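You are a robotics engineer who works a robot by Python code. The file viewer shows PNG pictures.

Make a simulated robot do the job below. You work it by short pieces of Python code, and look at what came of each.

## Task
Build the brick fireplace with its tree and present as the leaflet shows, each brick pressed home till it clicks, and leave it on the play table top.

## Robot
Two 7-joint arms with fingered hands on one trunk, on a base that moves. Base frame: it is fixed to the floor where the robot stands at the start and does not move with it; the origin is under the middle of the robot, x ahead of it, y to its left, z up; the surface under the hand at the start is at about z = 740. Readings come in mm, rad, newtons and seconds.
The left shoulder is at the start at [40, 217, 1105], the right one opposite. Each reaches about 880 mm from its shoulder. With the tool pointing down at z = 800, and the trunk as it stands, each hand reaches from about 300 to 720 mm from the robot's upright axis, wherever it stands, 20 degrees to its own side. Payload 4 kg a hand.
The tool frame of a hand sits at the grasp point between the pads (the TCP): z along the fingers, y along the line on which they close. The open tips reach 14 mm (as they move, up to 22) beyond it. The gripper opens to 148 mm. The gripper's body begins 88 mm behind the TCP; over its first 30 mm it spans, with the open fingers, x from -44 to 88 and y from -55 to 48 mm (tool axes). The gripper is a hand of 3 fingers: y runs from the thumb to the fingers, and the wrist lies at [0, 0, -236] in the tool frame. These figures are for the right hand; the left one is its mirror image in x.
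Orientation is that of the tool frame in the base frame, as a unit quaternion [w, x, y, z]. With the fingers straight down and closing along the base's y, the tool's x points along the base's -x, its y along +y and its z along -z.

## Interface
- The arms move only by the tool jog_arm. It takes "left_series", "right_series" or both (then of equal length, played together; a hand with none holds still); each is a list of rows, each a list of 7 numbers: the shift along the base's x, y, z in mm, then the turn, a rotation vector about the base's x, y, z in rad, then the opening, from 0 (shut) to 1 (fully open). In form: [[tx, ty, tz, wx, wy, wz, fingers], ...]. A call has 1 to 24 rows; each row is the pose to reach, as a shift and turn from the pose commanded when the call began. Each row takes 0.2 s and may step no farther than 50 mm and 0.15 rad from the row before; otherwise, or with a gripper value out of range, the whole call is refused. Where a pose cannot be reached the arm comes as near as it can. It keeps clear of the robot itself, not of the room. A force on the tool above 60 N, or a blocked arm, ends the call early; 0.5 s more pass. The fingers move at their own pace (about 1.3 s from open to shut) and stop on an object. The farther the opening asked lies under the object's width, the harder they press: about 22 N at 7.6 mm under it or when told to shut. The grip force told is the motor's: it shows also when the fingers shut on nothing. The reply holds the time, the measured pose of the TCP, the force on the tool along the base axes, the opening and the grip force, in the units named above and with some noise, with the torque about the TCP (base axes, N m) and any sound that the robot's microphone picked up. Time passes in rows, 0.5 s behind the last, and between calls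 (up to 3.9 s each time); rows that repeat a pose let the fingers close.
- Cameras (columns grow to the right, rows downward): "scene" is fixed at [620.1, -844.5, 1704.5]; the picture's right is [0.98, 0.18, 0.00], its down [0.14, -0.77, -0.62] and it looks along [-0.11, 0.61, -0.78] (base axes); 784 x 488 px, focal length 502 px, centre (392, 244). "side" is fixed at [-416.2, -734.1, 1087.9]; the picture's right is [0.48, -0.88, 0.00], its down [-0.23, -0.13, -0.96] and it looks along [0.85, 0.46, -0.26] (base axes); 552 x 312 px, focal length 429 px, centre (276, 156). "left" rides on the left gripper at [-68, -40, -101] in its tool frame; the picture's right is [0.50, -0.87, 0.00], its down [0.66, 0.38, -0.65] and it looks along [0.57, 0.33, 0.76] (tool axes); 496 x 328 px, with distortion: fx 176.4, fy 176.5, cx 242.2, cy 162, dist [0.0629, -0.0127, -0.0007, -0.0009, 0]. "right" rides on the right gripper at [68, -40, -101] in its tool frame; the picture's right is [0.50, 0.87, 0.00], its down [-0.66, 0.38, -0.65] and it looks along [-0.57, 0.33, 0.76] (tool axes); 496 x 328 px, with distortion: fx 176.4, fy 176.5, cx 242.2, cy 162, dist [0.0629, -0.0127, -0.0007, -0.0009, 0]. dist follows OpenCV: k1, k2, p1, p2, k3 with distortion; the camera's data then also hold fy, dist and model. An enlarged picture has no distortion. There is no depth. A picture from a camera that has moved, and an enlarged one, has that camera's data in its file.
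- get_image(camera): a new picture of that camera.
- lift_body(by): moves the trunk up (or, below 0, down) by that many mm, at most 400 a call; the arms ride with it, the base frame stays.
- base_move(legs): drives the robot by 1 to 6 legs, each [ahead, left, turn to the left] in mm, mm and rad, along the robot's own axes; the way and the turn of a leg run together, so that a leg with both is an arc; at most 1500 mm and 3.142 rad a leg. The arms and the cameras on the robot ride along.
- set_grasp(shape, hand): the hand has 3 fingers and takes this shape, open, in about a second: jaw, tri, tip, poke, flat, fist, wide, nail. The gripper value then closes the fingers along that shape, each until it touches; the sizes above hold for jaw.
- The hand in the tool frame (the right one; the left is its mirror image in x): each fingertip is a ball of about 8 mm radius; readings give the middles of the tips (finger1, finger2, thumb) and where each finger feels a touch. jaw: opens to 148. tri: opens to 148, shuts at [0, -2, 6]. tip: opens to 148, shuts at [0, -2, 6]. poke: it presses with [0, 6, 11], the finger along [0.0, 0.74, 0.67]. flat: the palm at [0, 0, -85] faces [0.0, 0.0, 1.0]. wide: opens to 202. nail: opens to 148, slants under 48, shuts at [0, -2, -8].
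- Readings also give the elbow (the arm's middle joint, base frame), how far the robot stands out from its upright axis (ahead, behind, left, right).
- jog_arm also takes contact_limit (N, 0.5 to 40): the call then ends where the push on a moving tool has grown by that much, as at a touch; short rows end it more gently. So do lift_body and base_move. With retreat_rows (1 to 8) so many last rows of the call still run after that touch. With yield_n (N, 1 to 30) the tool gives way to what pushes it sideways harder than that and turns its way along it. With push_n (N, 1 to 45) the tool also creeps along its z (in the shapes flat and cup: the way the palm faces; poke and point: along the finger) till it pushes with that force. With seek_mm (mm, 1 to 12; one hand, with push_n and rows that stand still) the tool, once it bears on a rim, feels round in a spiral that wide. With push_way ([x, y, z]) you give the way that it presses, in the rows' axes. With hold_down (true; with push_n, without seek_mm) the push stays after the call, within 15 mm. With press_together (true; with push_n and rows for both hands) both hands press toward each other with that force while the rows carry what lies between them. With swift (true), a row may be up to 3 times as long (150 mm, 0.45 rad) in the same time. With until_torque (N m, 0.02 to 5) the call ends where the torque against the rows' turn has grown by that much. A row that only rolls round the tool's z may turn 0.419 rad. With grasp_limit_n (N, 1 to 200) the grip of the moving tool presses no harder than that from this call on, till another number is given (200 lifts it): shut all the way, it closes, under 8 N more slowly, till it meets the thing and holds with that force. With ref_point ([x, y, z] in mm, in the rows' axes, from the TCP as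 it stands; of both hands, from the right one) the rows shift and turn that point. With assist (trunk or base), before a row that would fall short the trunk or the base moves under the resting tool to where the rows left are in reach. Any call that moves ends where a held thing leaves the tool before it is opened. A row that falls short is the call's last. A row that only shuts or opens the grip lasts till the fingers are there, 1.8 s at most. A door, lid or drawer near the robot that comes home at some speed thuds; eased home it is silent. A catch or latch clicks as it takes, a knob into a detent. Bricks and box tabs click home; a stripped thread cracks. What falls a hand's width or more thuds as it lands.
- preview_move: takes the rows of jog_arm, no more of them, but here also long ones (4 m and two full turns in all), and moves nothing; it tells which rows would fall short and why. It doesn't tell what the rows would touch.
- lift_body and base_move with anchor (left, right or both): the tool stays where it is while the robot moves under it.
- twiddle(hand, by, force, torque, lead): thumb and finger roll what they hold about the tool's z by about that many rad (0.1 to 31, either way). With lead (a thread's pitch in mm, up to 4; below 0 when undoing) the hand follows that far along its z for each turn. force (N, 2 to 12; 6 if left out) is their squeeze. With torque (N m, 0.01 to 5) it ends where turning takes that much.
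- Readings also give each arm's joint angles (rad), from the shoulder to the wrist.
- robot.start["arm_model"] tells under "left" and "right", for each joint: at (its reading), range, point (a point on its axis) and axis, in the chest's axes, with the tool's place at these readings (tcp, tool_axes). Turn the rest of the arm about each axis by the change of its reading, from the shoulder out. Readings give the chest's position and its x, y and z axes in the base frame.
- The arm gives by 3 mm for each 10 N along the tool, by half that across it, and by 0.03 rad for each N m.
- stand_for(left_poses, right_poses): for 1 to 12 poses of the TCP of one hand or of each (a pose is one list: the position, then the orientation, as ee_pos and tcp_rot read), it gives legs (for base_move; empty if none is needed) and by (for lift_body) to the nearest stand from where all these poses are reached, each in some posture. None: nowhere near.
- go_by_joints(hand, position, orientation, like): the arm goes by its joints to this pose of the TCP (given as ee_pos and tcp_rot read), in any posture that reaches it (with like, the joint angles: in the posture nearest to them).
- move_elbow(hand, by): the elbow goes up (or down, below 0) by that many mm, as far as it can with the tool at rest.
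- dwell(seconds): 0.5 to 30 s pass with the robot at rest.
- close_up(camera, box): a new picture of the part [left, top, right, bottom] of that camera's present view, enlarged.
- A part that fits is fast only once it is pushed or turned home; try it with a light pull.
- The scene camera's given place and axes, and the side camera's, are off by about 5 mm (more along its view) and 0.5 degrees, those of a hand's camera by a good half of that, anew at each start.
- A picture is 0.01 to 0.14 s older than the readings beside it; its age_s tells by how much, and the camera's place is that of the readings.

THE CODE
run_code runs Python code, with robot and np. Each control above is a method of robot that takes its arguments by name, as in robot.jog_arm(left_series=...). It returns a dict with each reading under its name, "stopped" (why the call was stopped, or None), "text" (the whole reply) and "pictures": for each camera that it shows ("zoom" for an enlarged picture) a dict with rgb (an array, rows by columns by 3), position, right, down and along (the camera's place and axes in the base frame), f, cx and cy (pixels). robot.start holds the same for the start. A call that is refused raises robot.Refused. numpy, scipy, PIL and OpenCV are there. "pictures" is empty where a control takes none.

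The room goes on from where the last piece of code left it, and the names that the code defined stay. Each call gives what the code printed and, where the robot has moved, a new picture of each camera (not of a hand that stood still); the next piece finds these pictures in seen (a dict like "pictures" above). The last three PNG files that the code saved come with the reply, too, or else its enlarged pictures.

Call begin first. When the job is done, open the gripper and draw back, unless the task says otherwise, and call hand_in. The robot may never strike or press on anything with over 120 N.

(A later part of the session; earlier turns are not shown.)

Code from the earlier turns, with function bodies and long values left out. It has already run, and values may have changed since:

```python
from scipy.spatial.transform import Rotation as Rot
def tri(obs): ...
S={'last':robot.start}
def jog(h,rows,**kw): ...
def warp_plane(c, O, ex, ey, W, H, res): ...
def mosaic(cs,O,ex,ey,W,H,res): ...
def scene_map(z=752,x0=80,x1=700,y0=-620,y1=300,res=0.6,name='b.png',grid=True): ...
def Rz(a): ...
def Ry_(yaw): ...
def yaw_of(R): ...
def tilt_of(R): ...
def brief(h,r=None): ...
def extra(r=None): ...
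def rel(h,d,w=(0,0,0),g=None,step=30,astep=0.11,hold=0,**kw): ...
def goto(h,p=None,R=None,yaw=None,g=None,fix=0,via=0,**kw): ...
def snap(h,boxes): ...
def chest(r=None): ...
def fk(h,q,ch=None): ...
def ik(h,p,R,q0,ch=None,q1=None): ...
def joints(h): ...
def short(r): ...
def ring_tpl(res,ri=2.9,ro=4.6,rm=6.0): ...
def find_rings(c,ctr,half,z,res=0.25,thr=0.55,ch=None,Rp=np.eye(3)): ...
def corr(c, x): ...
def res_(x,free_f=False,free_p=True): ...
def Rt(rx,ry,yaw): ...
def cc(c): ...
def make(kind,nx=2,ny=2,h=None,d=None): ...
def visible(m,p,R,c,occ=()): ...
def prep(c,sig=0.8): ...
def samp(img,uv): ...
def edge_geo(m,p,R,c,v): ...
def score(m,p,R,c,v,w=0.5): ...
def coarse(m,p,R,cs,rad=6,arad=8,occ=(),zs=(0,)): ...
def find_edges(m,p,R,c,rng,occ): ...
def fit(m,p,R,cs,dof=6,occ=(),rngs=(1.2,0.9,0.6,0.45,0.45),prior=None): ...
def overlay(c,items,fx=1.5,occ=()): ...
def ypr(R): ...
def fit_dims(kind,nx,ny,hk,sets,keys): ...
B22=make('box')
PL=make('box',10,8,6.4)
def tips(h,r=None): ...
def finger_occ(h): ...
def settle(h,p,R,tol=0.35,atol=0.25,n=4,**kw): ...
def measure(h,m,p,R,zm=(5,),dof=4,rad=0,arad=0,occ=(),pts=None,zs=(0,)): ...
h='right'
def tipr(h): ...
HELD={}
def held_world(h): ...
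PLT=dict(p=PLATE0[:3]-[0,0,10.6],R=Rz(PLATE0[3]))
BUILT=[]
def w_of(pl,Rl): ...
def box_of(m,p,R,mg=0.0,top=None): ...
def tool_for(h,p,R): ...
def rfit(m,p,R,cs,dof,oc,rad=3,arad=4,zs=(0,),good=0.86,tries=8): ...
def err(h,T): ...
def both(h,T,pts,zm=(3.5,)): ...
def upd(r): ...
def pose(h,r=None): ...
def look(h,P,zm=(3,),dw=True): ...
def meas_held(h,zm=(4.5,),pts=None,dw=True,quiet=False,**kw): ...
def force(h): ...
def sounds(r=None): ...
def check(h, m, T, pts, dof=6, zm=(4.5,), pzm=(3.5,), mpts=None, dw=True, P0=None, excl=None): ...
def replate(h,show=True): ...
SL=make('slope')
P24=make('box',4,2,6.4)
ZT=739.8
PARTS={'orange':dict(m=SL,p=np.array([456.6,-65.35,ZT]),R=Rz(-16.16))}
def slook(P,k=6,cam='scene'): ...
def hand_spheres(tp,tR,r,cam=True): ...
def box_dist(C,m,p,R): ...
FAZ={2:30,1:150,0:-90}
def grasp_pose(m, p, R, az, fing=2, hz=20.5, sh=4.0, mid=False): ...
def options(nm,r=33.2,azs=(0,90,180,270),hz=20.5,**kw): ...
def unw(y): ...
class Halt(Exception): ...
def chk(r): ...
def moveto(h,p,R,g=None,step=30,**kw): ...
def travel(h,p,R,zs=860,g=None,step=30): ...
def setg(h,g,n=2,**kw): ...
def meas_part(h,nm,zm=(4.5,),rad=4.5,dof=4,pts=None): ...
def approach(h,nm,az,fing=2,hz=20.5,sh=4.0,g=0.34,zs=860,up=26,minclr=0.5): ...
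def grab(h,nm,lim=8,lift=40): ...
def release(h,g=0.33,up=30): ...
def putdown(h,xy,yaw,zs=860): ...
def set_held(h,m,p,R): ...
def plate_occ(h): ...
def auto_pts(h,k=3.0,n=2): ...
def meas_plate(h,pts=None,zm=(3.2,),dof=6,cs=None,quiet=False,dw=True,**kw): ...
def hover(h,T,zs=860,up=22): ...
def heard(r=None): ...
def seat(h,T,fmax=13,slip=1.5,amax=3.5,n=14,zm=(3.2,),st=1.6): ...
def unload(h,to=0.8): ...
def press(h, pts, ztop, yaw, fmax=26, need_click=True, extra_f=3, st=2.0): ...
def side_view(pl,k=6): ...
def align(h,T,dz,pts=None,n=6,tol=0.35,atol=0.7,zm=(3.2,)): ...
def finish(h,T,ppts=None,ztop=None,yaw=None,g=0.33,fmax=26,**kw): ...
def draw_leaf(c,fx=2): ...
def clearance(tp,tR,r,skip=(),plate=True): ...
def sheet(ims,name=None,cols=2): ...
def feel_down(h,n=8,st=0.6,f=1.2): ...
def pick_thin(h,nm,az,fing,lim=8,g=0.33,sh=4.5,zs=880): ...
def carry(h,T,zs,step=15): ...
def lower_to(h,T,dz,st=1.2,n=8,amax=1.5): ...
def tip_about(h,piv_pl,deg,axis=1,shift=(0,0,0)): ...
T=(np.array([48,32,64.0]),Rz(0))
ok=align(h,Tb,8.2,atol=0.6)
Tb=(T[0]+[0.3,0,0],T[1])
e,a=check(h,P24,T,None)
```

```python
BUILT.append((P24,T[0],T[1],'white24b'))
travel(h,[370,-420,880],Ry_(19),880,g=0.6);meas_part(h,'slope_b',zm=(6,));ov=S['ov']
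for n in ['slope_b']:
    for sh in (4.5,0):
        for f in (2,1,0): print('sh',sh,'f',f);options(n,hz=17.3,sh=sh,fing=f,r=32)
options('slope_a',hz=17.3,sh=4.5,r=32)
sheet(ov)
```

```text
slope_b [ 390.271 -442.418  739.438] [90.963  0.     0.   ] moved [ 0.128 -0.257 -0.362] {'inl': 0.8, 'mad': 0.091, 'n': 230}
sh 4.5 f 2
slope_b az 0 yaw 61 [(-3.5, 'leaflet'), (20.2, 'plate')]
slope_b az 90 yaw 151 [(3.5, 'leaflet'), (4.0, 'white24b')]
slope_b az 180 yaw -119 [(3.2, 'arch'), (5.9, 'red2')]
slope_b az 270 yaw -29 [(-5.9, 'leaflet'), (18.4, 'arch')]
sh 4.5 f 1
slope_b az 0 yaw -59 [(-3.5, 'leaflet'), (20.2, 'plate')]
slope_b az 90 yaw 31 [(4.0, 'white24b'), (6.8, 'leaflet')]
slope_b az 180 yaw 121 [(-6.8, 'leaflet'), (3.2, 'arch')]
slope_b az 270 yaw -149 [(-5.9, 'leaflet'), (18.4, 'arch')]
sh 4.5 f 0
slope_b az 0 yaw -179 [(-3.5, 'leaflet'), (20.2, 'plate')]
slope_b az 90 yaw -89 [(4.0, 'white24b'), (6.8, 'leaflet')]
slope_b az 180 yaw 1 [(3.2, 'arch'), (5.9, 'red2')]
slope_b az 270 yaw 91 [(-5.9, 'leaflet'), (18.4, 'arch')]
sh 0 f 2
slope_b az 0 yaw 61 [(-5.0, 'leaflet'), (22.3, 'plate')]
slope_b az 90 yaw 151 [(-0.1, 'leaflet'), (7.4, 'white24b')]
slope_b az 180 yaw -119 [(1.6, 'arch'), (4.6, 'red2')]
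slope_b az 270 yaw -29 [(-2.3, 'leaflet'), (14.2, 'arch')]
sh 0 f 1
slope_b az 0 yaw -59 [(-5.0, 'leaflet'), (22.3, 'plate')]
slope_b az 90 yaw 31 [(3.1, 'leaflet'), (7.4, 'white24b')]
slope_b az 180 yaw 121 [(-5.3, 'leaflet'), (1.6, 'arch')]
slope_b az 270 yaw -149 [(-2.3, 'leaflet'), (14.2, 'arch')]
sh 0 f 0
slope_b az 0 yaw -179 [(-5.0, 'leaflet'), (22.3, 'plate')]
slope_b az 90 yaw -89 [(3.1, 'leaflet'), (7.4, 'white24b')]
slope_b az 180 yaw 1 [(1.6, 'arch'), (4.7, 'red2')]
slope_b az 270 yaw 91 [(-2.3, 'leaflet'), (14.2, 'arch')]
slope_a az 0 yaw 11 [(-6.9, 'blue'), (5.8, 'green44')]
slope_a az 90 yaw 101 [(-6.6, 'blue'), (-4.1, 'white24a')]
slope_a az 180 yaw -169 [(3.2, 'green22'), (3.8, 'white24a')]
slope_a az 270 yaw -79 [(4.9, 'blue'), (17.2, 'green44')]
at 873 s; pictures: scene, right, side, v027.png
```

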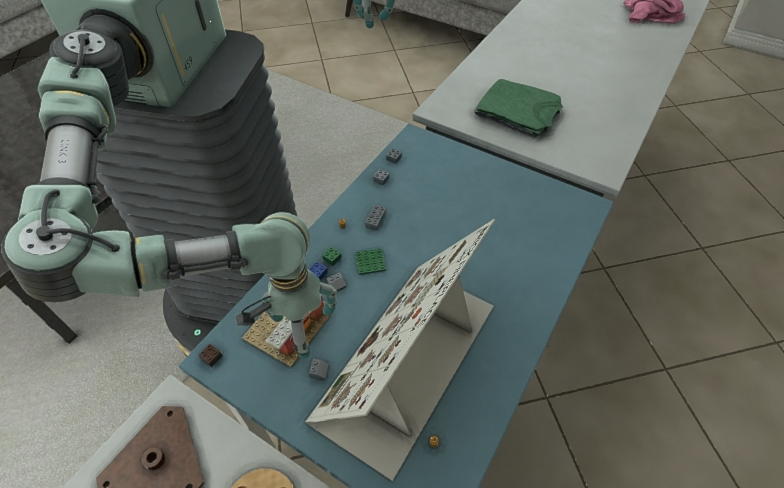

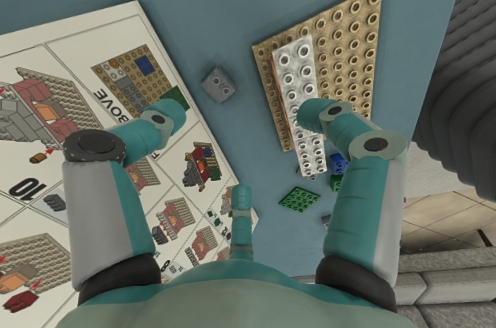

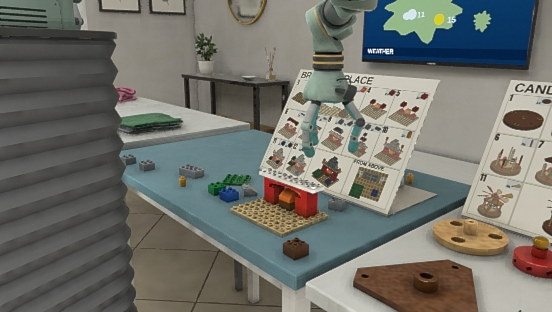

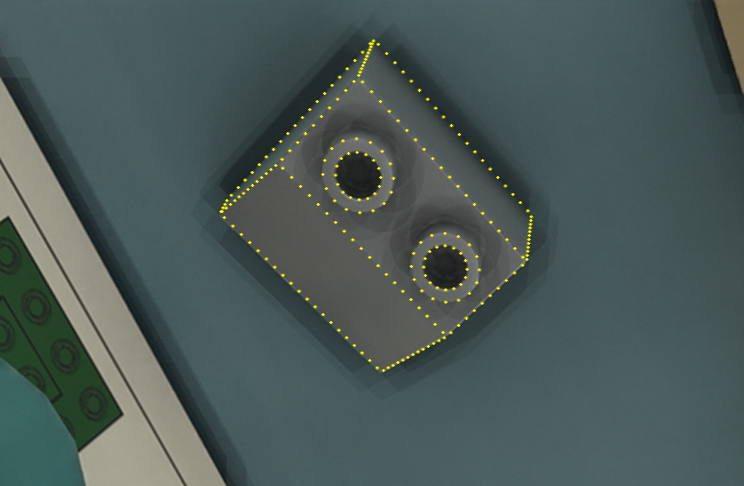

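```python
TILT=[0.0]
def grasp_pose(m,p,R,az,fing=2,hz=20.5,sh=4.0):
    f=Rz(az)[:,0];ext=abs(f[0])*m['a']+abs(f[1])*m['b']
    c=f*(ext-15.72+sh) if m['kind']!='round' else np.zeros(3)
    tp=c+[0,0,hz];tR=Ry_(az-FAZ[fing])
    if TILT[0]:
        # lean away from the face finger, about the line through the two side tips
        Q=Rot.from_rotvec(np.cross(f,[0,0,1])*np.radians(TILT[0])).as_matrix();piv=tp-f*12-[0,0,6]
        tp=piv+Q@(tp-piv);tR=Q@tR
    return p+R@tp,R@tR
def path_clear(tp,tR,r,skip): 
    d={}
    for dz in range(0,90,5):
        for v,k in clearance(tp+[0,0,dz],tR,r,skip): d[k]=min(d.get(k,99),v)
    return sorted((v,k) for k,v in d.items())[:3]
q=PARTS['slope_b']
for tl in (0,5,8):
    for sh in (4.5,7,9):
        TILT[0]=tl;tp,tR=grasp_pose(SL,q['p'],q['R'],90,1,18,sh);print(tl,sh,path_clear(tp,tR,32,('slope_b',)),(tR@np.array([27.7,16,6])+tp)[2]-ZT,-tR[:,2])
TILT[0]=0
```

```text
0 4.5 [(0.2, 'white24b'), (7.1, 'leaflet'), (7.5, 'arch')] 11.638458217582183 [-0. -0.  1.]
0 7 [(-2.1, 'white24b'), (6.2, 'plate'), (6.9, 'arch')] 11.638458217582183 [-0. -0.  1.]
0 9 [(-4.0, 'white24b'), (4.6, 'plate'), (6.7, 'arch')] 11.638458217582183 [-0. -0.  1.]
5 4.5 [(4.0, 'white24b'), (5.7, 'leaflet'), (10.1, 'arch')] 15.472343790888658 [0.087 0.001 0.996]
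5 7 [(1.6, 'white24b'), (7.7, 'leaflet'), (8.0, 'arch')] 15.472343790888658 [0.087 0.001 0.996]
5 9 [(-0.2, 'white24b'), (7.3, 'arch')] 15.472343790888658 [0.087 0.001 0.996]
8 4.5 [(4.9, 'leaflet'), (6.5, 'white24b'), (14.6, 'arch')] 17.760530351233456 [0.139 0.002 0.99 ]
8 7 [(4.1, 'white24b'), (6.9, 'leaflet'), (11.1, 'arch')] 17.760530351233456 [0.139 0.002 0.99 ]
8 9 [(2.3, 'white24b'), (8.2, 'arch')] 17.760530351233456 [0.139 0.002 0.99 ]
at 873 s; pictures: none, as the robot has not moved
```

```python
TILT[0]=7
try:
    approach(h,'slope_b',90,fing=1,sh=6,g=0.325,zs=870,hz=18,up=60)
finally: TILT[0]=0
ov=S['ov'];grab(h,'slope_b',lim=9,lift=0);ov+=S['ov']
r=rel(h,[0,0,12],step=3);brief(h);meas_held(h,rad=4);upd(robot.dwell(seconds=1.5));meas_held(h);ov+=S['ov']
sheet(ov,cols=3)
```

```text
slope_b [ 389.854 -442.191  739.294] [91.267  0.     0.   ] moved [-0.417  0.227 -0.145] {'inl': 0.9, 'mad': 0.105, 'n': 230}
clearance [(3.9, 'white24b'), (6.5, 'leaflet')] yaw 31
slope_b [ 389.819 -442.612  739.943] [91.18  0.    0.  ] moved [-0.035 -0.422  0.65 ] {'inl': 0.86, 'mad': 0.078, 'n': 218}
slope_b [ 389.434 -443.711  738.491] [91.213  0.     0.   ] moved [-0.385 -1.099 -1.452] {'inl': 0.9, 'mad': 0.088, 'n': 225}
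slope_b [ 389.464 -442.91   740.004] [91.086  0.     0.   ] moved [0.03  0.801 1.513] {'inl': 0.84, 'mad': 0.083, 'n': 223}
at grasp, off by [ 0.276 -0.046  0.445] F [-0.04 -0.04 -0.25]
right p=[ 385.1 -443.   756.9] yaw=31.50 tilt=6.96 F=[0.2, -0.1, 0.2] T=[-0.05, -0.02, 0.03] w=30.6 gf=6.4 stop=None | right_touch: [[7.4, 3.9, 5.0], [-17.2, 8.7, 5.9], [-3.1, -20.8, 6.2]]
  tips r [14.849 24.783 25.501] az [ 27.255 148.362 -90.449] z [4.1 6.7 5.2]
held in tool [-7.814 -3.993 17.197] moved [-1.236  0.046 -0.973] turned [-1.547  2.061 -0.657] world [ 390.608 -442.11   740.958] [91.728  2.557 -0.31 ] {'inl': 0.93, 'mad': 0.047, 'n': 173}
right p=[ 386.1 -443.6  770.7] yaw=31.50 tilt=6.93 F=[-0.2, -0.4, 0.0] T=[0.01, 0.01, 0.05] w=30.9 gf=6.1 stop=None | right_touch: [[6.4, 3.7, 3.7], [-20.2, 7.2, 6.1], [-3.7, -20.0, 6.1]]
held in tool [-7.664 -4.203 16.996] moved [ 0.15  -0.21  -0.202] turned [-0.899  1.071  1.305] world [ 389.349 -442.241  752.884] [90.326  3.964 -0.47 ] {'inl': 0.93, 'mad': 0.05, 'n': 168}
held in tool [-7.706 -4.229 16.974] moved [-0.042 -0.026 -0.022] turned [ 1.195 -1.074 -0.639] world [ 389.383 -442.13   752.802] [91.006  2.434 -0.06 ] {'inl': 0.95, 'mad': 0.049, 'n': 171}
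at 890 s; pictures: scene, right, side, v028.png
```

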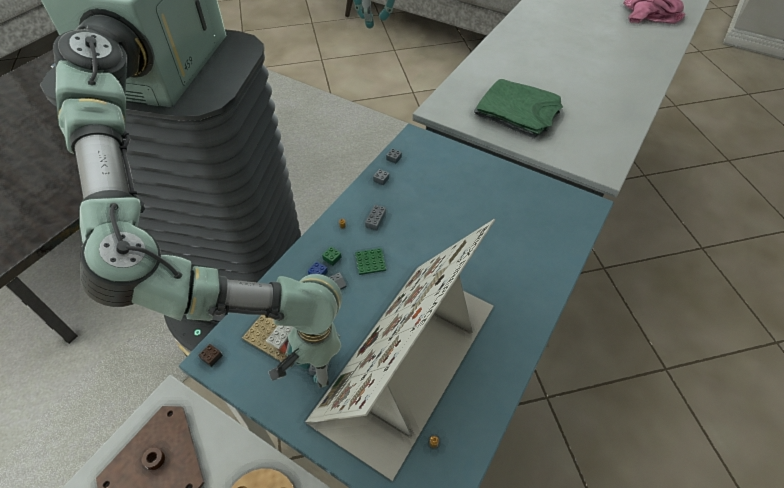

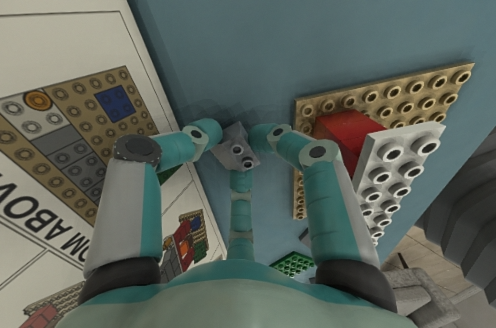

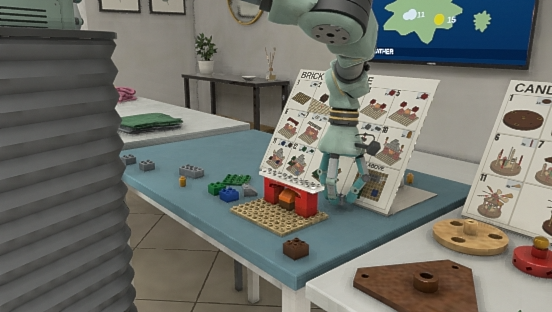

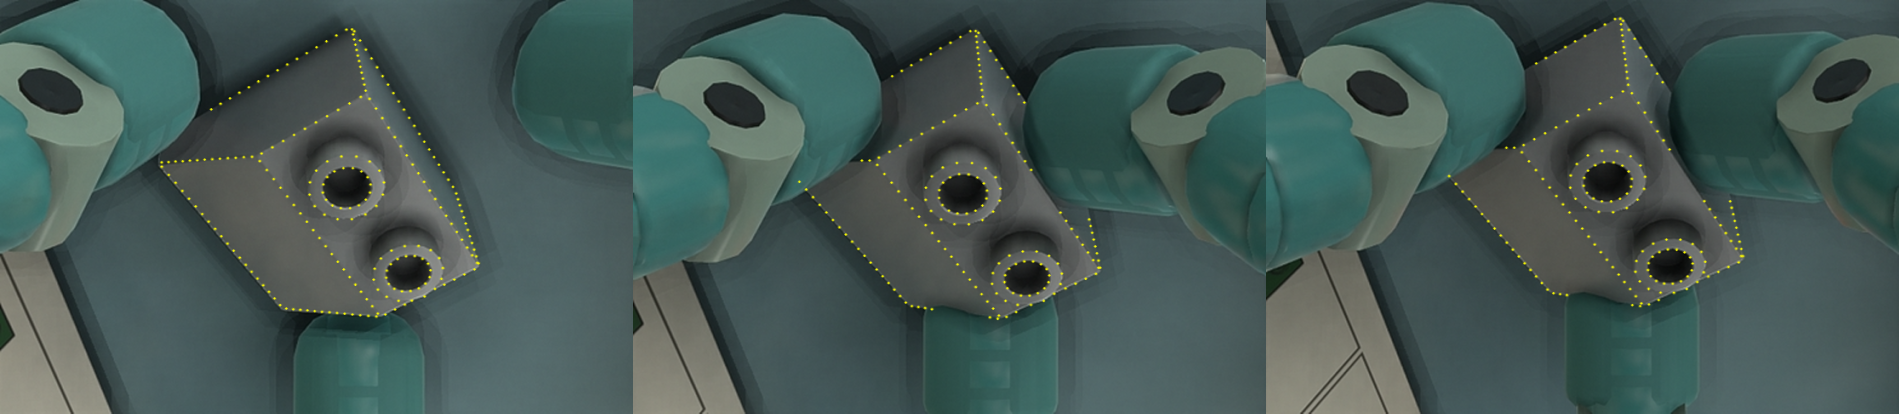

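```python
T=(np.array([-32,32,70.4]),Rz(-90))
carry(h,T,872,step=20)
ok=align(h,T,7.5);print(ok);ov=S['ov'][:1]
if ok:
    cl,e,a=seat(h,T,fmax=6,amax=2.5,slip=1.2)
    if e[2]<4.0 and np.hypot(e[0],e[1])<0.8:
        unload(h);release(h,0.31,32);e,a=check(h,SL,T,None)
sheet(ov+S['ov'][:1]+[side_view([-10,32,70])],cols=3)
```

```text
yaw 101 [(0.8, 'white22'), (5.7, 'white24a')]
  q [1.452, 1.131, -1.817, 2.063, -2.309, 1.621, 0.302] elbow [147.3, -521.5, 1196.4] chest [-48.6, 15.5, 1225.8]
err [ 0.577 -0.017 44.222] ang [ 0.303 -0.503  0.202] inl 0.87 0.93 | plate [ 296.11  -349.432  739.93 ] -109.38 | in tool [-7.59  -4.065 17.43 ]
err [0.025 0.548 7.943] ang [ 0.027 -0.103  0.58 ] inl 0.88 0.92 | plate [ 298.264 -348.083  739.814] -109.39 | in tool [-7.446 -4.105 17.314]
err [-0.381  0.044  7.53 ] ang [-0.046 -0.047  0.052] inl 0.87 0.93 | plate [ 297.777 -348.728  739.966] -109.41 | in tool [-7.44  -4.118 17.286]
err [-0.407 -0.062  7.444] ang [ 0.108 -0.077 -0.272] inl 0.85 0.91 | plate [ 297.76  -348.739  739.988] -109.42 | in tool [-7.501 -4.019 17.344]
err [ 0.102 -0.097  8.118] ang [ 0.127 -0.077 -0.347] inl 0.87 0.91 | plate [ 296.775 -350.175  739.83 ] -109.33 | in tool [-7.499 -3.998 17.325]
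True
 e [ 0.65 -0.15  5.68] a [ 0.1 -0.  -0. ] F [ 0.4 -0.3 -0.2] slip [ 0.1 -0.1 -0. ] 0.88 0.92  
 e [-0.06 -0.26  3.72] a [ 0.   0.2 -0. ] F [ 0.3  0.1 -0.3] slip [-0.1 -0.1  0. ] 0.88 0.93  
 e [ 0.01 -0.39  3.05] a [-0.3 -0.6  0. ] F [-0.2 -0.   1.3] slip [-0.1  0.2  0.1] 0.87 0.93  
 e [-0.05 -0.21  3.02] a [-0.2 -0.2 -0. ] F [-0.9 -0.3  4.7] slip [-0.2  0.2 -0.9] 0.89 0.93  
 e [-0.09 -0.19  2.85] a [-0.1 -0.7 -0.1] F [-1.7 -0.8  8.5] slip [ 0.   0.5 -1.3] 0.87 0.93  
unloaded [-0.2   0.07 -1.2 ]
released 45.6 [-0.18 -0.02 -0.16] None
placed err [-0.035 -0.081  2.881] ang [-0.283 -0.967 -0.043] inl 0.91 0.94 | plate [ 297.279 -348.696  739.493] -109.49
at 914 s; pictures: scene, right, side, v029.png
```

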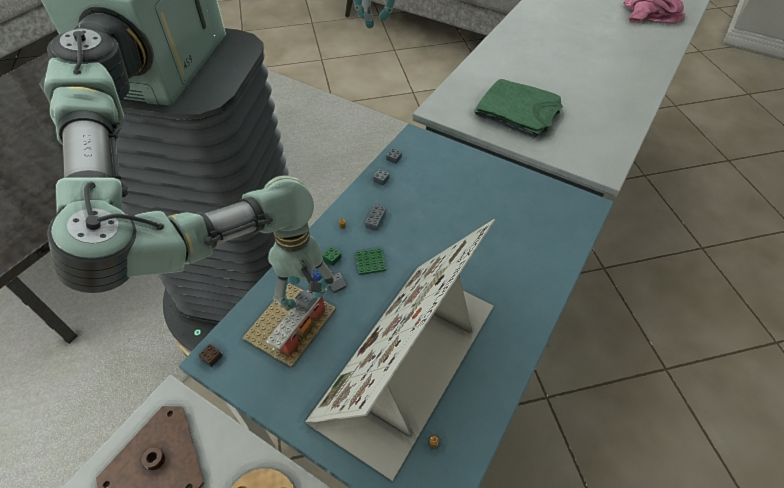

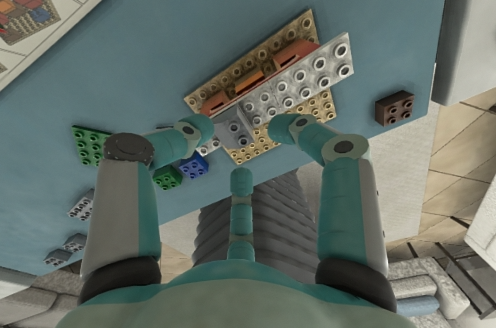

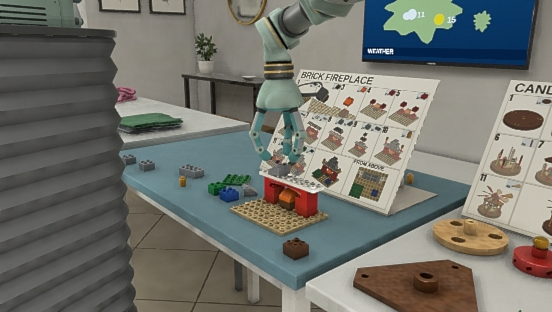

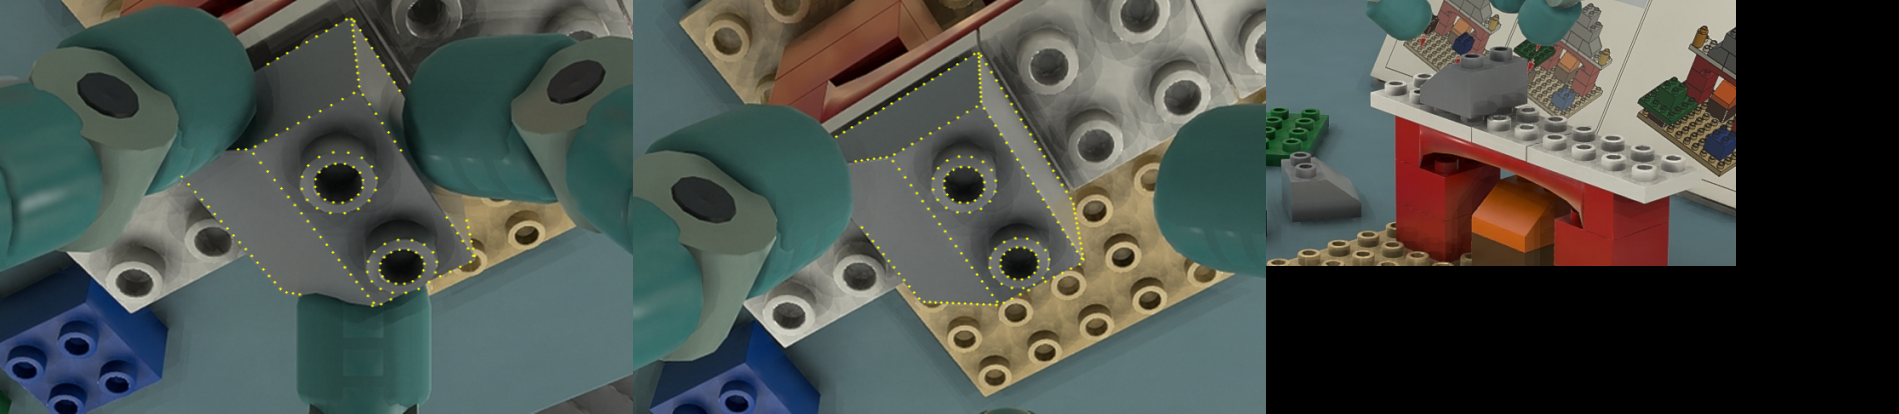

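```python
n=press(h,[(-40,32)],70.4+19.2,100.6,fmax=26);e,a=check(h,SL,T,None)
sheet(S['ov'][:1]+[side_view([-10,32,70])],cols=3)
```

```text
press (-40, 32) [np.float64(1.7), np.float64(3.8), np.float64(5.5), np.float64(6.5), np.float64(6.3), np.float64(6.1), np.float64(4.9), np.float64(6.5), np.float64(6.6), np.float64(8.5), np.float64(10.6), np.float64(11.4), np.float64(16.6), np.float64(19.6), 'click', np.float64(24.3)] lat [-0.4 -0.3] z -14.7 w 0.0
placed err [ 5.494 -7.708  1.413] ang [ 0.655  1.196 -0.005] inl 0.43 0.75 | plate [ 297.039 -348.956  740.42 ] -109.64
at 937 s; pictures: scene, right, side, v030.png
```

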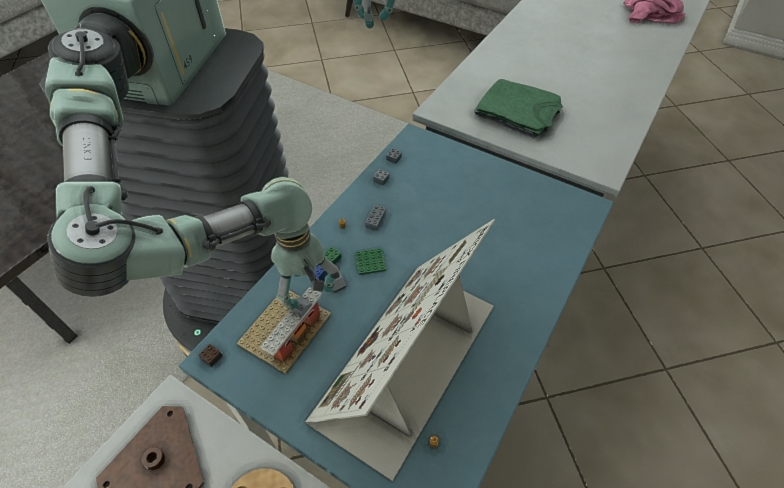

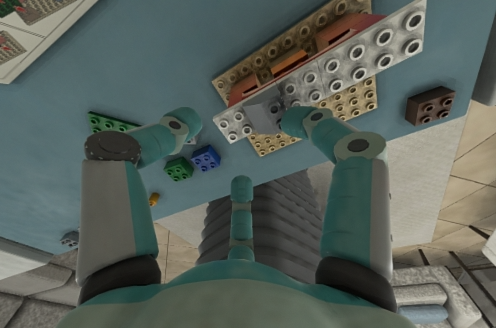

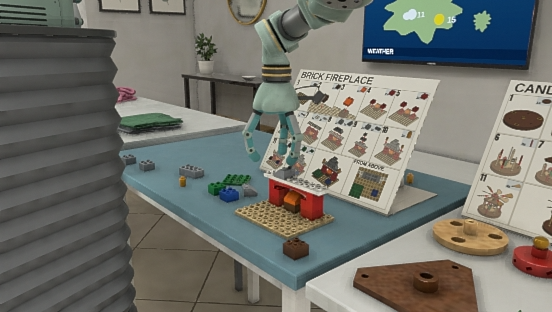

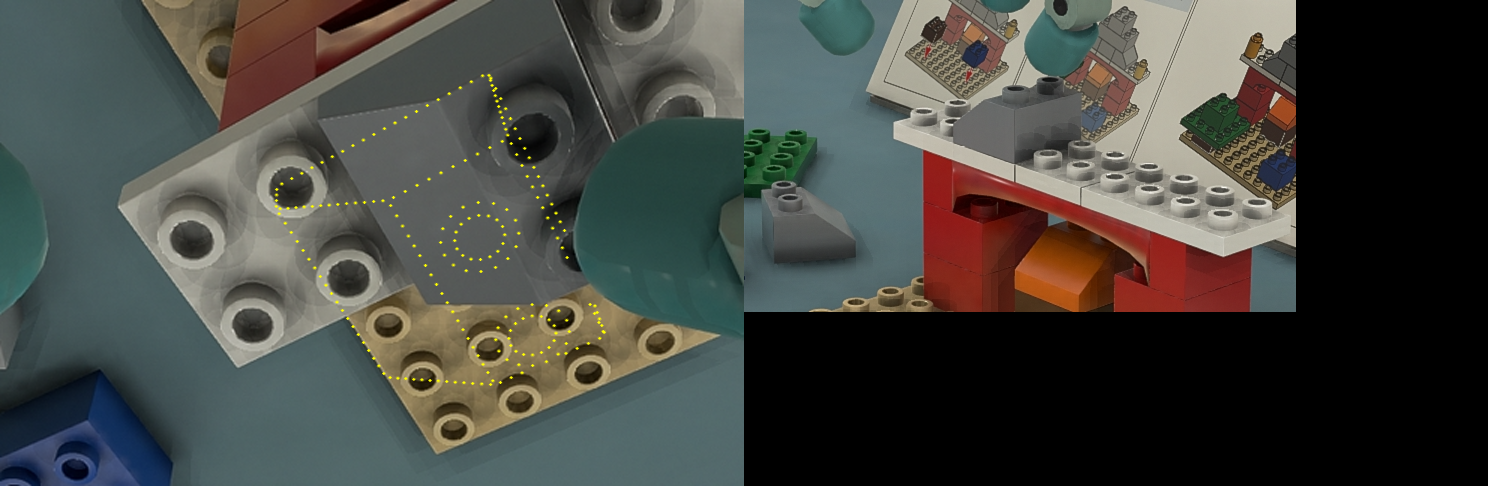

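```python
chk(rel(h,[0,0,20],step=10,g=0.8));moveto(h,w_of([10,10,150],np.eye(3))[0],Ry_(41),step=20)
BUILT.append((SL,T[0],T[1],'slope_b'))
replate(h);ov=S['ov'];BUILT.pop()
check(h,SL,T,None);BUILT.append((SL,T[0],T[1],'slope_b'));sheet(ov+S['ov'][:1])
```

```text
replate [(0.3, 1, 1), (0.3, 0, 0), (0.27, 0, 1)] [ 296.271 -349.996  739.847] [-110.078    0.188   -0.012] moved [-0.768 -1.04  -0.573]
placed err [-26.348   0.108 -13.528] ang [ 1.379 28.87   0.129] inl 0.62 0.88 | plate [ 296.637 -347.956  740.195] -109.76
at 941 s; pictures: scene, right, side, v031.png
```

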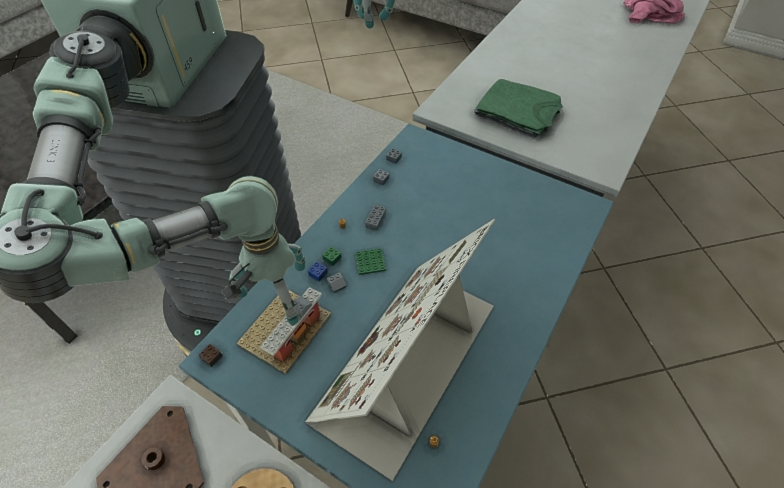

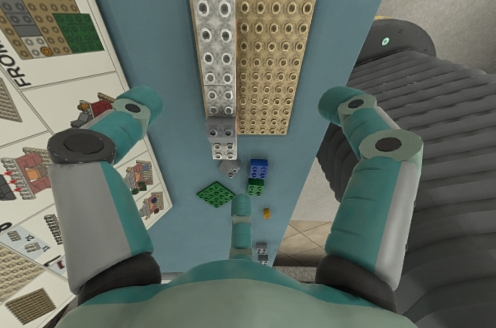

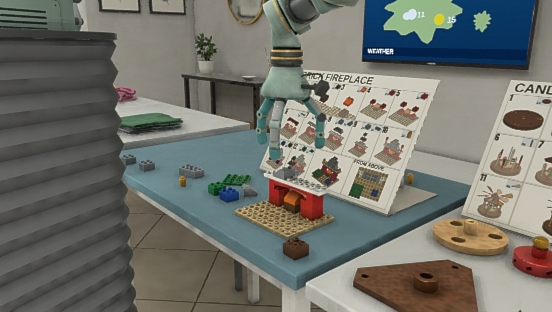

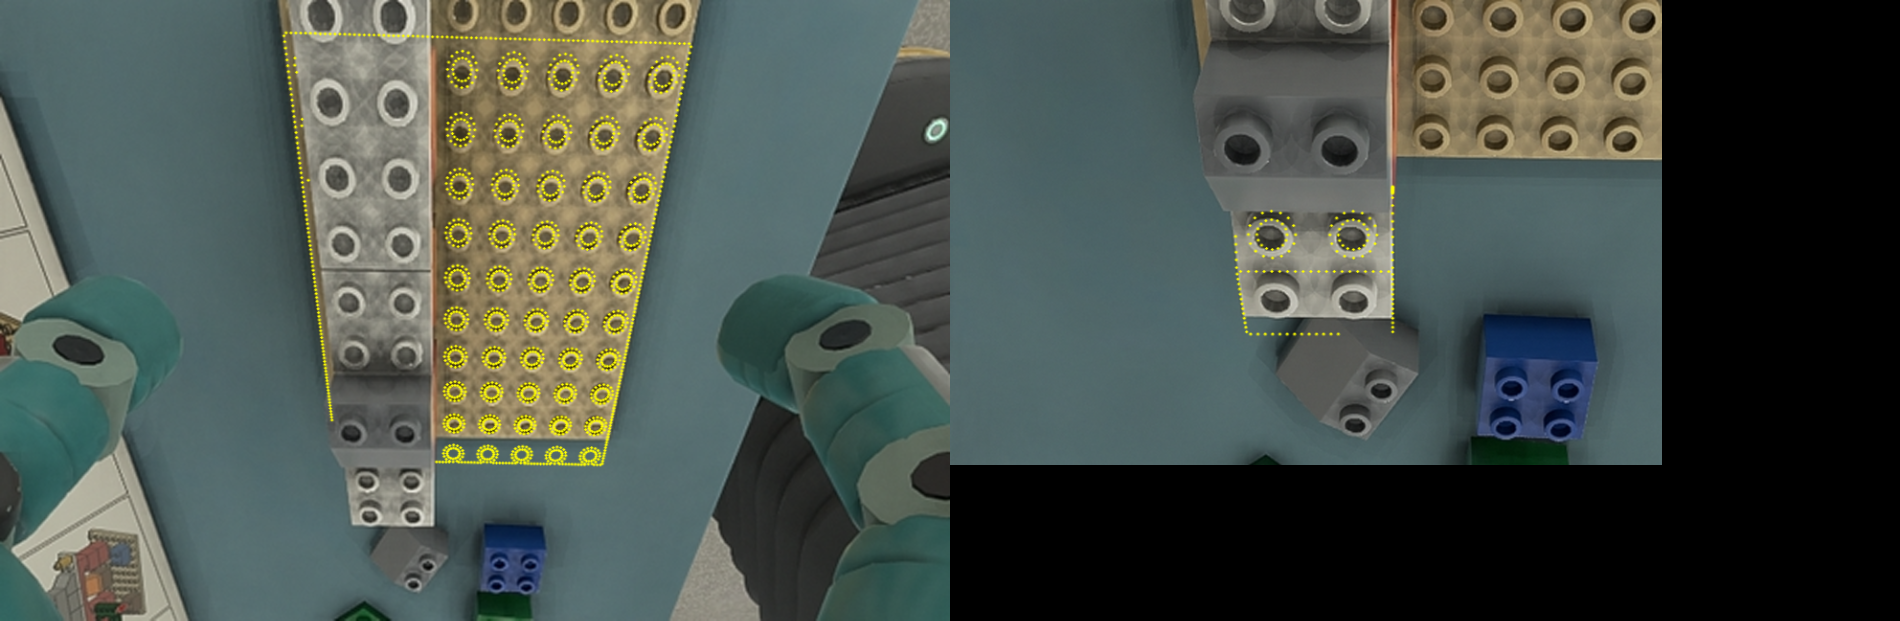

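```python
def replate(h):
    meas_plate(h,quiet=True)
    cs=look(h,[w_of([0,-20,10],np.eye(3))[0]],(2.0,),dw=False)
    best=None;p0,R0=PLT['p'].copy(),PLT['R'].copy();res=[]
    for i in (-1,0,1):
        for j in (-1,0,1):
            PLT['p']=p0+R0@[16*i,16*j,0];oc=plate_occ(h)
            p,R,info=fit(PL,PLT['p'],R0,cs,4,oc,rngs=(0.8,0.6));res.append((info['inl'],i,j))
            if best is None or info['inl']>best[2]['inl']: best=(PLT['p'].copy(),R0,info,oc)
    print('replate',sorted(res)[::-1][:3],best[0],ypr(best[1]));PLT.update(p=best[0],R=best[1])
    S['ov']=[overlay(cs[0],[(PL,best[0],best[1])],1.5,best[3])]
replate(h);ov=S['ov'];BUILT.pop()
check(h,SL,T,None);BUILT.append((SL,T[0],T[1],'slope_b'));sheet(ov+S['ov'][:1])
```

```text
replate [(0.87, 1, 0), (0.73, 0, 0), (0.7, 1, 1)] [ 291.231 -362.925  740.156] [-109.762    0.074   -0.022]
placed err [0.059 0.1   0.729] ang [0.072 0.783 0.124] inl 0.9 0.98 | plate [ 291.265 -362.949  740.213] -109.78
at 942 s; pictures: scene, side, v032.png
```

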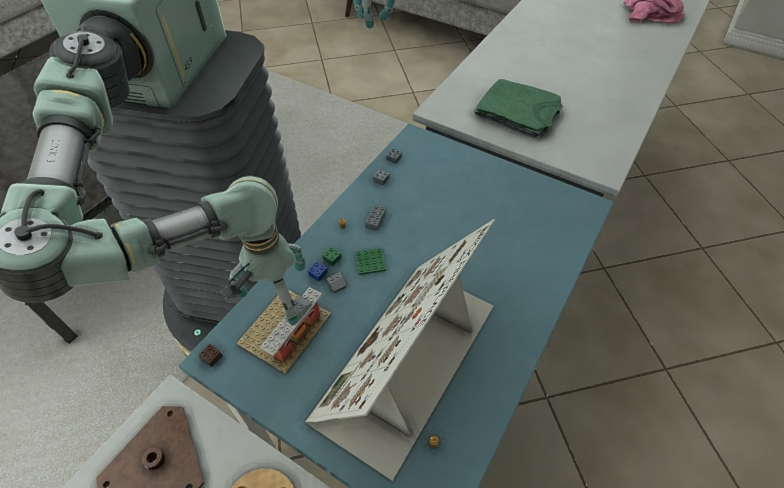

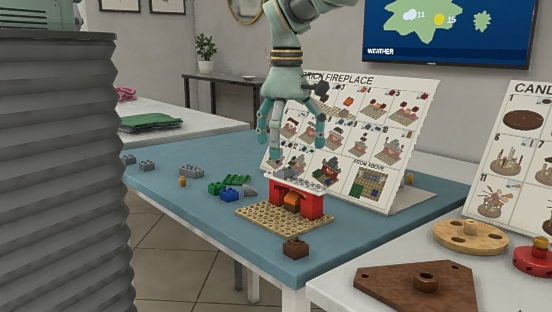

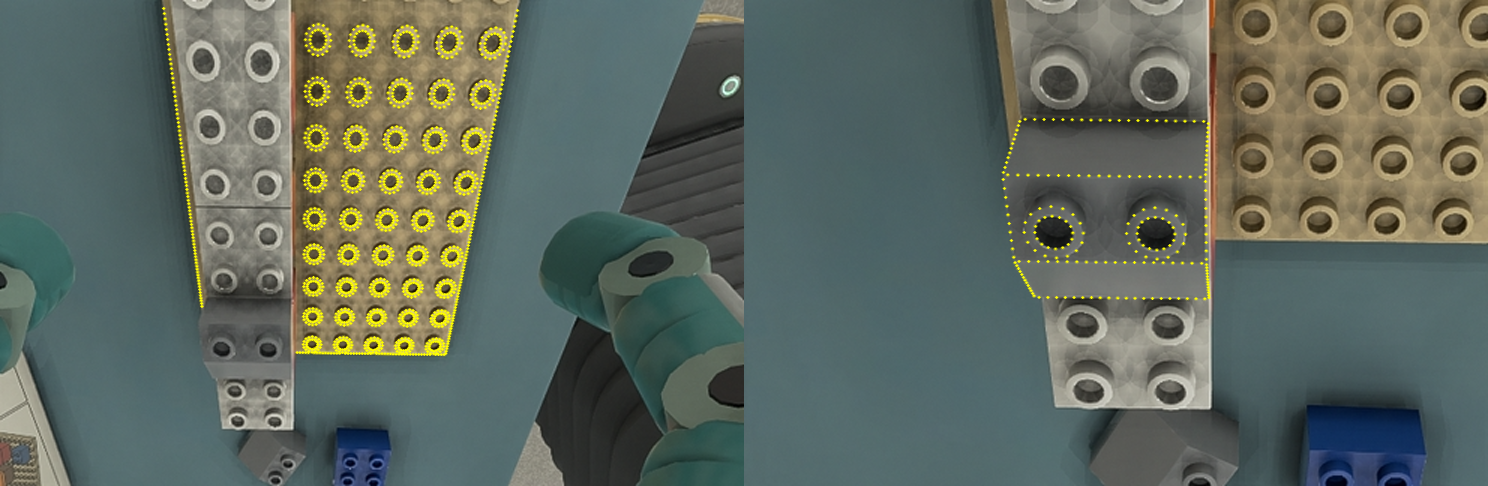

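```python
approach(h,'grey_b',180,fing=2,sh=4.5,g=0.34,zs=880);joints(h);grab(h,'grey_b',lim=10);ov=S['ov'][:1]
T=(np.array([0,32,70.4]),Rz(180));Tb=(T[0]+[1.6,0,0],T[1])
carry(h,Tb,885,step=25)
ok=align(h,Tb,27,tol=0.6,atol=0.8);print(ok)
if ok: e,a=lower_to(h,Tb,6.5,st=4,n=10,amax=2)
sheet(ov+S['ov'][:1]+[side_view([-10,32,80])],cols=3)
```

```text
grey_b [403.931 117.931 740.866] [-110.011    0.       0.   ] moved [ 0.364 -2.662  1.066] {'inl': 0.94, 'mad': 0.06, 'n': 248}
clearance [(16.2, 'grey_a'), (69.3, 'grey24')] yaw 40
grey_b [403.028 117.859 739.176] [-109.853    0.       0.   ] moved [-0.903 -0.071 -1.69 ] {'inl': 0.99, 'mad': 0.055, 'n': 243}
grey_b [402.932 119.002 739.8  ] [-109.951    0.       0.   ] moved [-0.096  1.142  0.624] {'inl': 0.98, 'mad': 0.058, 'n': 242}
grey_b [403.765 119.368 739.934] [-109.937    0.       0.   ] moved [0.833 0.367 0.135] {'inl': 0.98, 'mad': 0.057, 'n': 244}
at grasp, off by [-0.172 -0.001  0.274] F [ 0.18 -0.28  0.29]
  q [1.152, -0.101, -1.67, 1.175, -2.447, 1.63, 1.719] elbow [298.8, -137.2, 1070.3] chest [-48.0, 17.6, 1219.8]
right p=[405.8 123.5 760.5] yaw=40.13 tilt=0.16 F=[-0.4, -0.1, -0.3] T=[0.04, 0.02, -0.02] w=31.5 gf=7.0 stop=None | right_touch: [[18.5, 8.6, 5.8], [-7.7, 4.1, 5.5], [3.1, -19.4, 4.7]]
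  tips r [25.417 15.384 24.2  ] az [ 30.5   153.768 -90.237] z [5.9 5.  5.2]
held in tool [ 5.484 -2.066 19.245] moved [ 1.472  0.081 -0.984] turned [-1.73  -2.061  0.514] world [402.711 118.463 740.915] [-110.464   -0.467   -2.644] {'inl': 0.95, 'mad': 0.049, 'n': 223}
held in tool [ 5.606 -1.901 19.095] moved [ 0.122  0.165 -0.151] turned [-0.329  0.004 -0.193] world [400.858 117.711 779.708] [-110.368   -0.263   -2.673] {'inl': 0.97, 'mad': 0.051, 'n': 221}
grip 31.8 10.0
yaw -139 [(-1.9, 'white24b'), (3.7, 'slope_b')]
  q [1.782, 1.316, -2.157, 2.058, -2.068, 1.368, -1.927] elbow [87.3, -547.3, 1226.8] chest [-49.4, 14.2, 1219.6]
err [-0.991 -1.641 55.051] ang [-0.63   1.532  0.585] inl 0.97 0.98 | plate [ 290.598 -364.057  741.235] -109.77 | in tool [ 6.04  -1.991 19.709]
err [-0.862  1.932 27.26 ] ang [ 0.088  0.293 -0.409] inl 0.97 0.98 | plate [ 291.174 -364.318  739.549] -109.75 | in tool [ 6.062 -2.041 19.6  ]
err [ 0.055  1.235 26.368] ang [ 0.147  0.249 -0.373] inl 0.99 0.98 | plate [ 290.727 -364.506  740.48 ] -109.75 | in tool [ 6.055 -2.021 19.623]
err [-0.279 -0.33  27.115] ang [ 0.137  0.33  -0.413] inl 0.98 0.95 | plate [ 292.492 -364.345  740.418] -109.73 | in tool [ 6.095 -2.032 19.595]
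True
err [ 0.22  -0.417 23.675] ang [ 0.274  0.343 -0.356] inl 0.98 0.97 | plate [ 292.588 -364.88   740.136] -109.8 | in tool [ 6.059 -2.022 19.59 ]
err [-0.09   0.294 19.25 ] ang [ 0.228  0.396 -0.405] inl 0.97 0.98 | plate [ 291.833 -365.104  738.535] -109.77 | in tool [ 6.03  -2.033 19.633]
err [-0.146  0.113 15.853] ang [ 0.23   0.39  -0.392] inl 0.98 0.98 | plate [ 291.841 -363.923  740.092] -109.76 | in tool [ 6.068 -2.052 19.593]
err [ 0.317  0.266 12.21 ] ang [ 0.222  0.43  -0.398] inl 0.91 0.97 | plate [ 291.708 -365.025  739.636] -109.83 | in tool [ 6.109 -2.078 19.512]
err [-0.63   0.045  8.669] ang [ 0.073  0.431 -0.428] inl 0.89 0.99 | plate [ 291.26  -364.114  740.614] -109.75 | in tool [ 6.42  -2.286 19.157]
err [-0.395 -0.052  6.045] ang [ 0.178  0.217 -0.364] inl 0.93 0.97 | plate [ 293.236 -364.922  739.372] -109.85 | in tool [ 6.24  -2.146 19.319]
at 982 s; pictures: scene, right, side, v033.png
```

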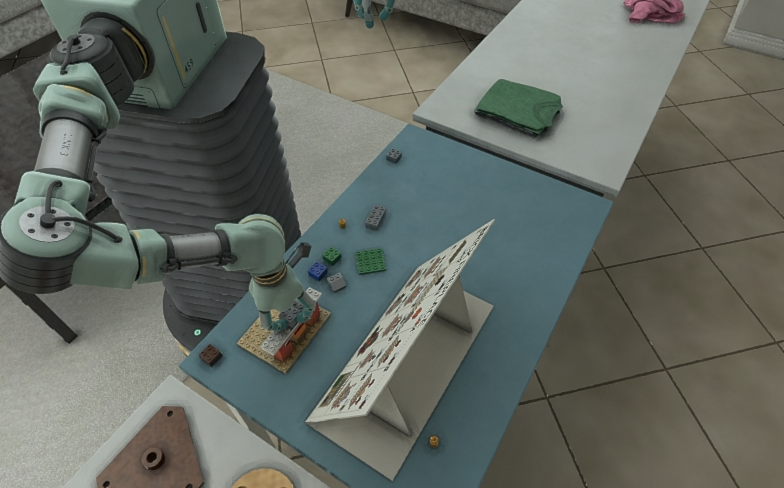

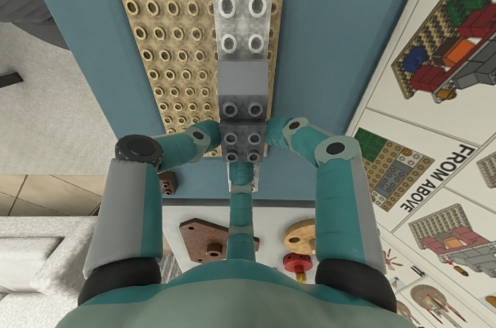

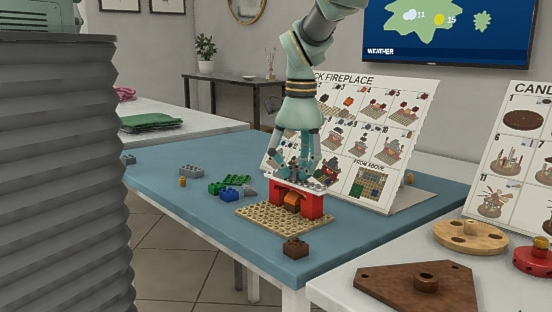

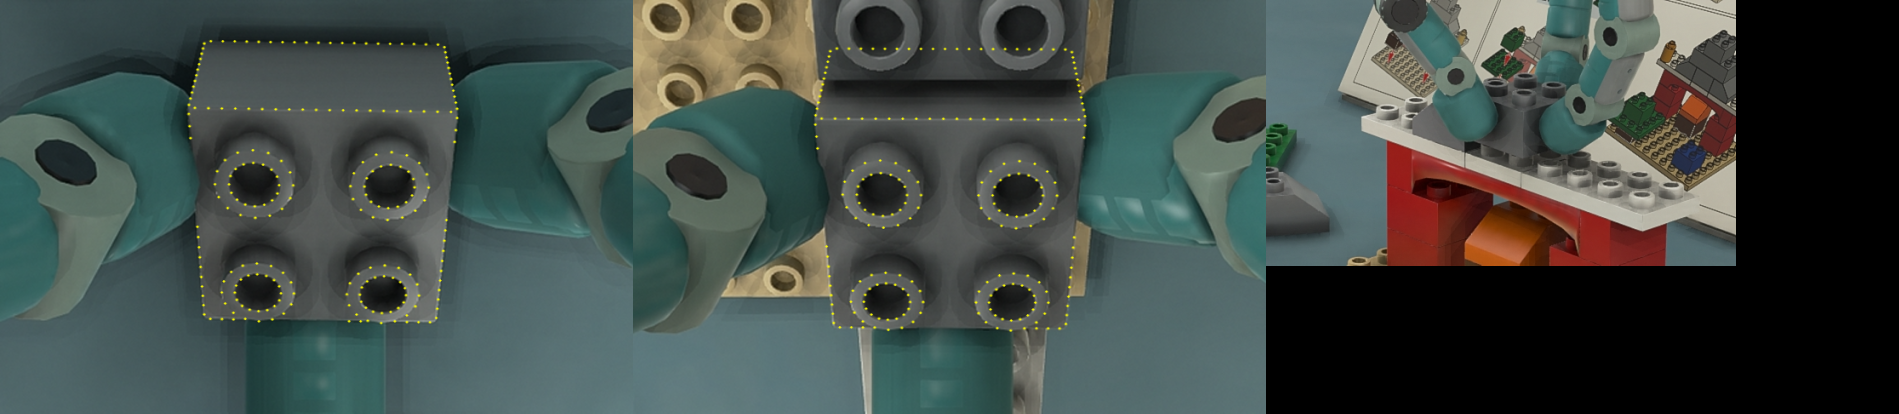

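```python
def meas_held(h,zm=(4.5,),pts=None,dw=True,quiet=False,**kw):
    H=HELD[h];m=H['m'];pts=pts if pts is not None else m.get('pts',[[0,0,m['h']*0.7]]);zm=m.get('zm',zm)
    cs=look(h,lambda:np.array(pts)@held_world(h)[1].T+held_world(h)[0],zm,dw=dw);p,R=held_world(h)
    oc=finger_occ(h)+[box_of(mm,*w_of(pl,Rl),-0.3,0) for mm,pl,Rl,nm in BUILT if np.linalg.norm(w_of(pl,Rl)[0]-p)<70]
    p,R,info=rfit(m,p,R,cs,6,oc,**kw)
    S['ov']=[overlay(c,[(m,p,R)],1.5,oc) for c in cs];S['cs']=cs;S['info']=info
    set_held(h,m,p,R);N=HELD[h]
    if not quiet: print('held in tool',N['p'],'moved',N['p']-H['p'],'turned',np.degrees(Rot.from_matrix(N['R']@H['R'].T).as_rotvec()),'world',p,ypr(R),info)
    return p,R
Tb=(T[0]+[0.45,0,0],T[1]);both(h,Tb,None,(3.2,))
cl,e,a=seat(h,Tb,fmax=6,amax=2.5,slip=1.2,st=1.2)
if e[2]<4.1 and np.hypot(e[0],e[1])<0.9:
    unload(h);release(h,0.31,32);e,a=check(h,B22,T,None);ov=S['ov'][:1]
    if e[2]<4.2 and np.hypot(e[0],e[1])<0.9:
        n=press(h,[(1,32)],70.4+23.4,220,fmax=28);e,a=check(h,B22,T,None)
sheet(S['ov'][:1]+[side_view([-10,32,80])],cols=3)
```

```text
err [ 0.621 -0.071  6.151] ang [ 0.044  0.35  -0.411] inl 1.0 0.98 | plate [ 293.272 -364.897  739.344] -109.86 | in tool [ 6.339 -2.254 19.224]
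 e [ 0.28 -0.66  4.95] a [ 0.5  0.7 -0.7] F [0.1 0.3 0.2] slip [ 0.1 -0.2 -0.2] 0.97 0.96  
 e [ 0.13 -0.42  4.45] a [ 0.2  0.4 -0.8] F [-0.  -0.8  3.2] slip [-0.1 -0.  -0.5] 0.99 0.98  
 e [ 0.19 -0.32  4.43] a [ 0.1  0.4 -0.8] F [-0.7 -0.6  4.6] slip [-0.1 -0.2 -0.7] 1.0 0.99  
 e [ 0.16 -0.32  4.46] a [-0.1  0.4 -0.8] F [-2.9 -1.2  9.1] slip [-0.3 -0.3 -1. ] 0.98 0.97
at 987 s; pictures: scene, side, v034.png
```

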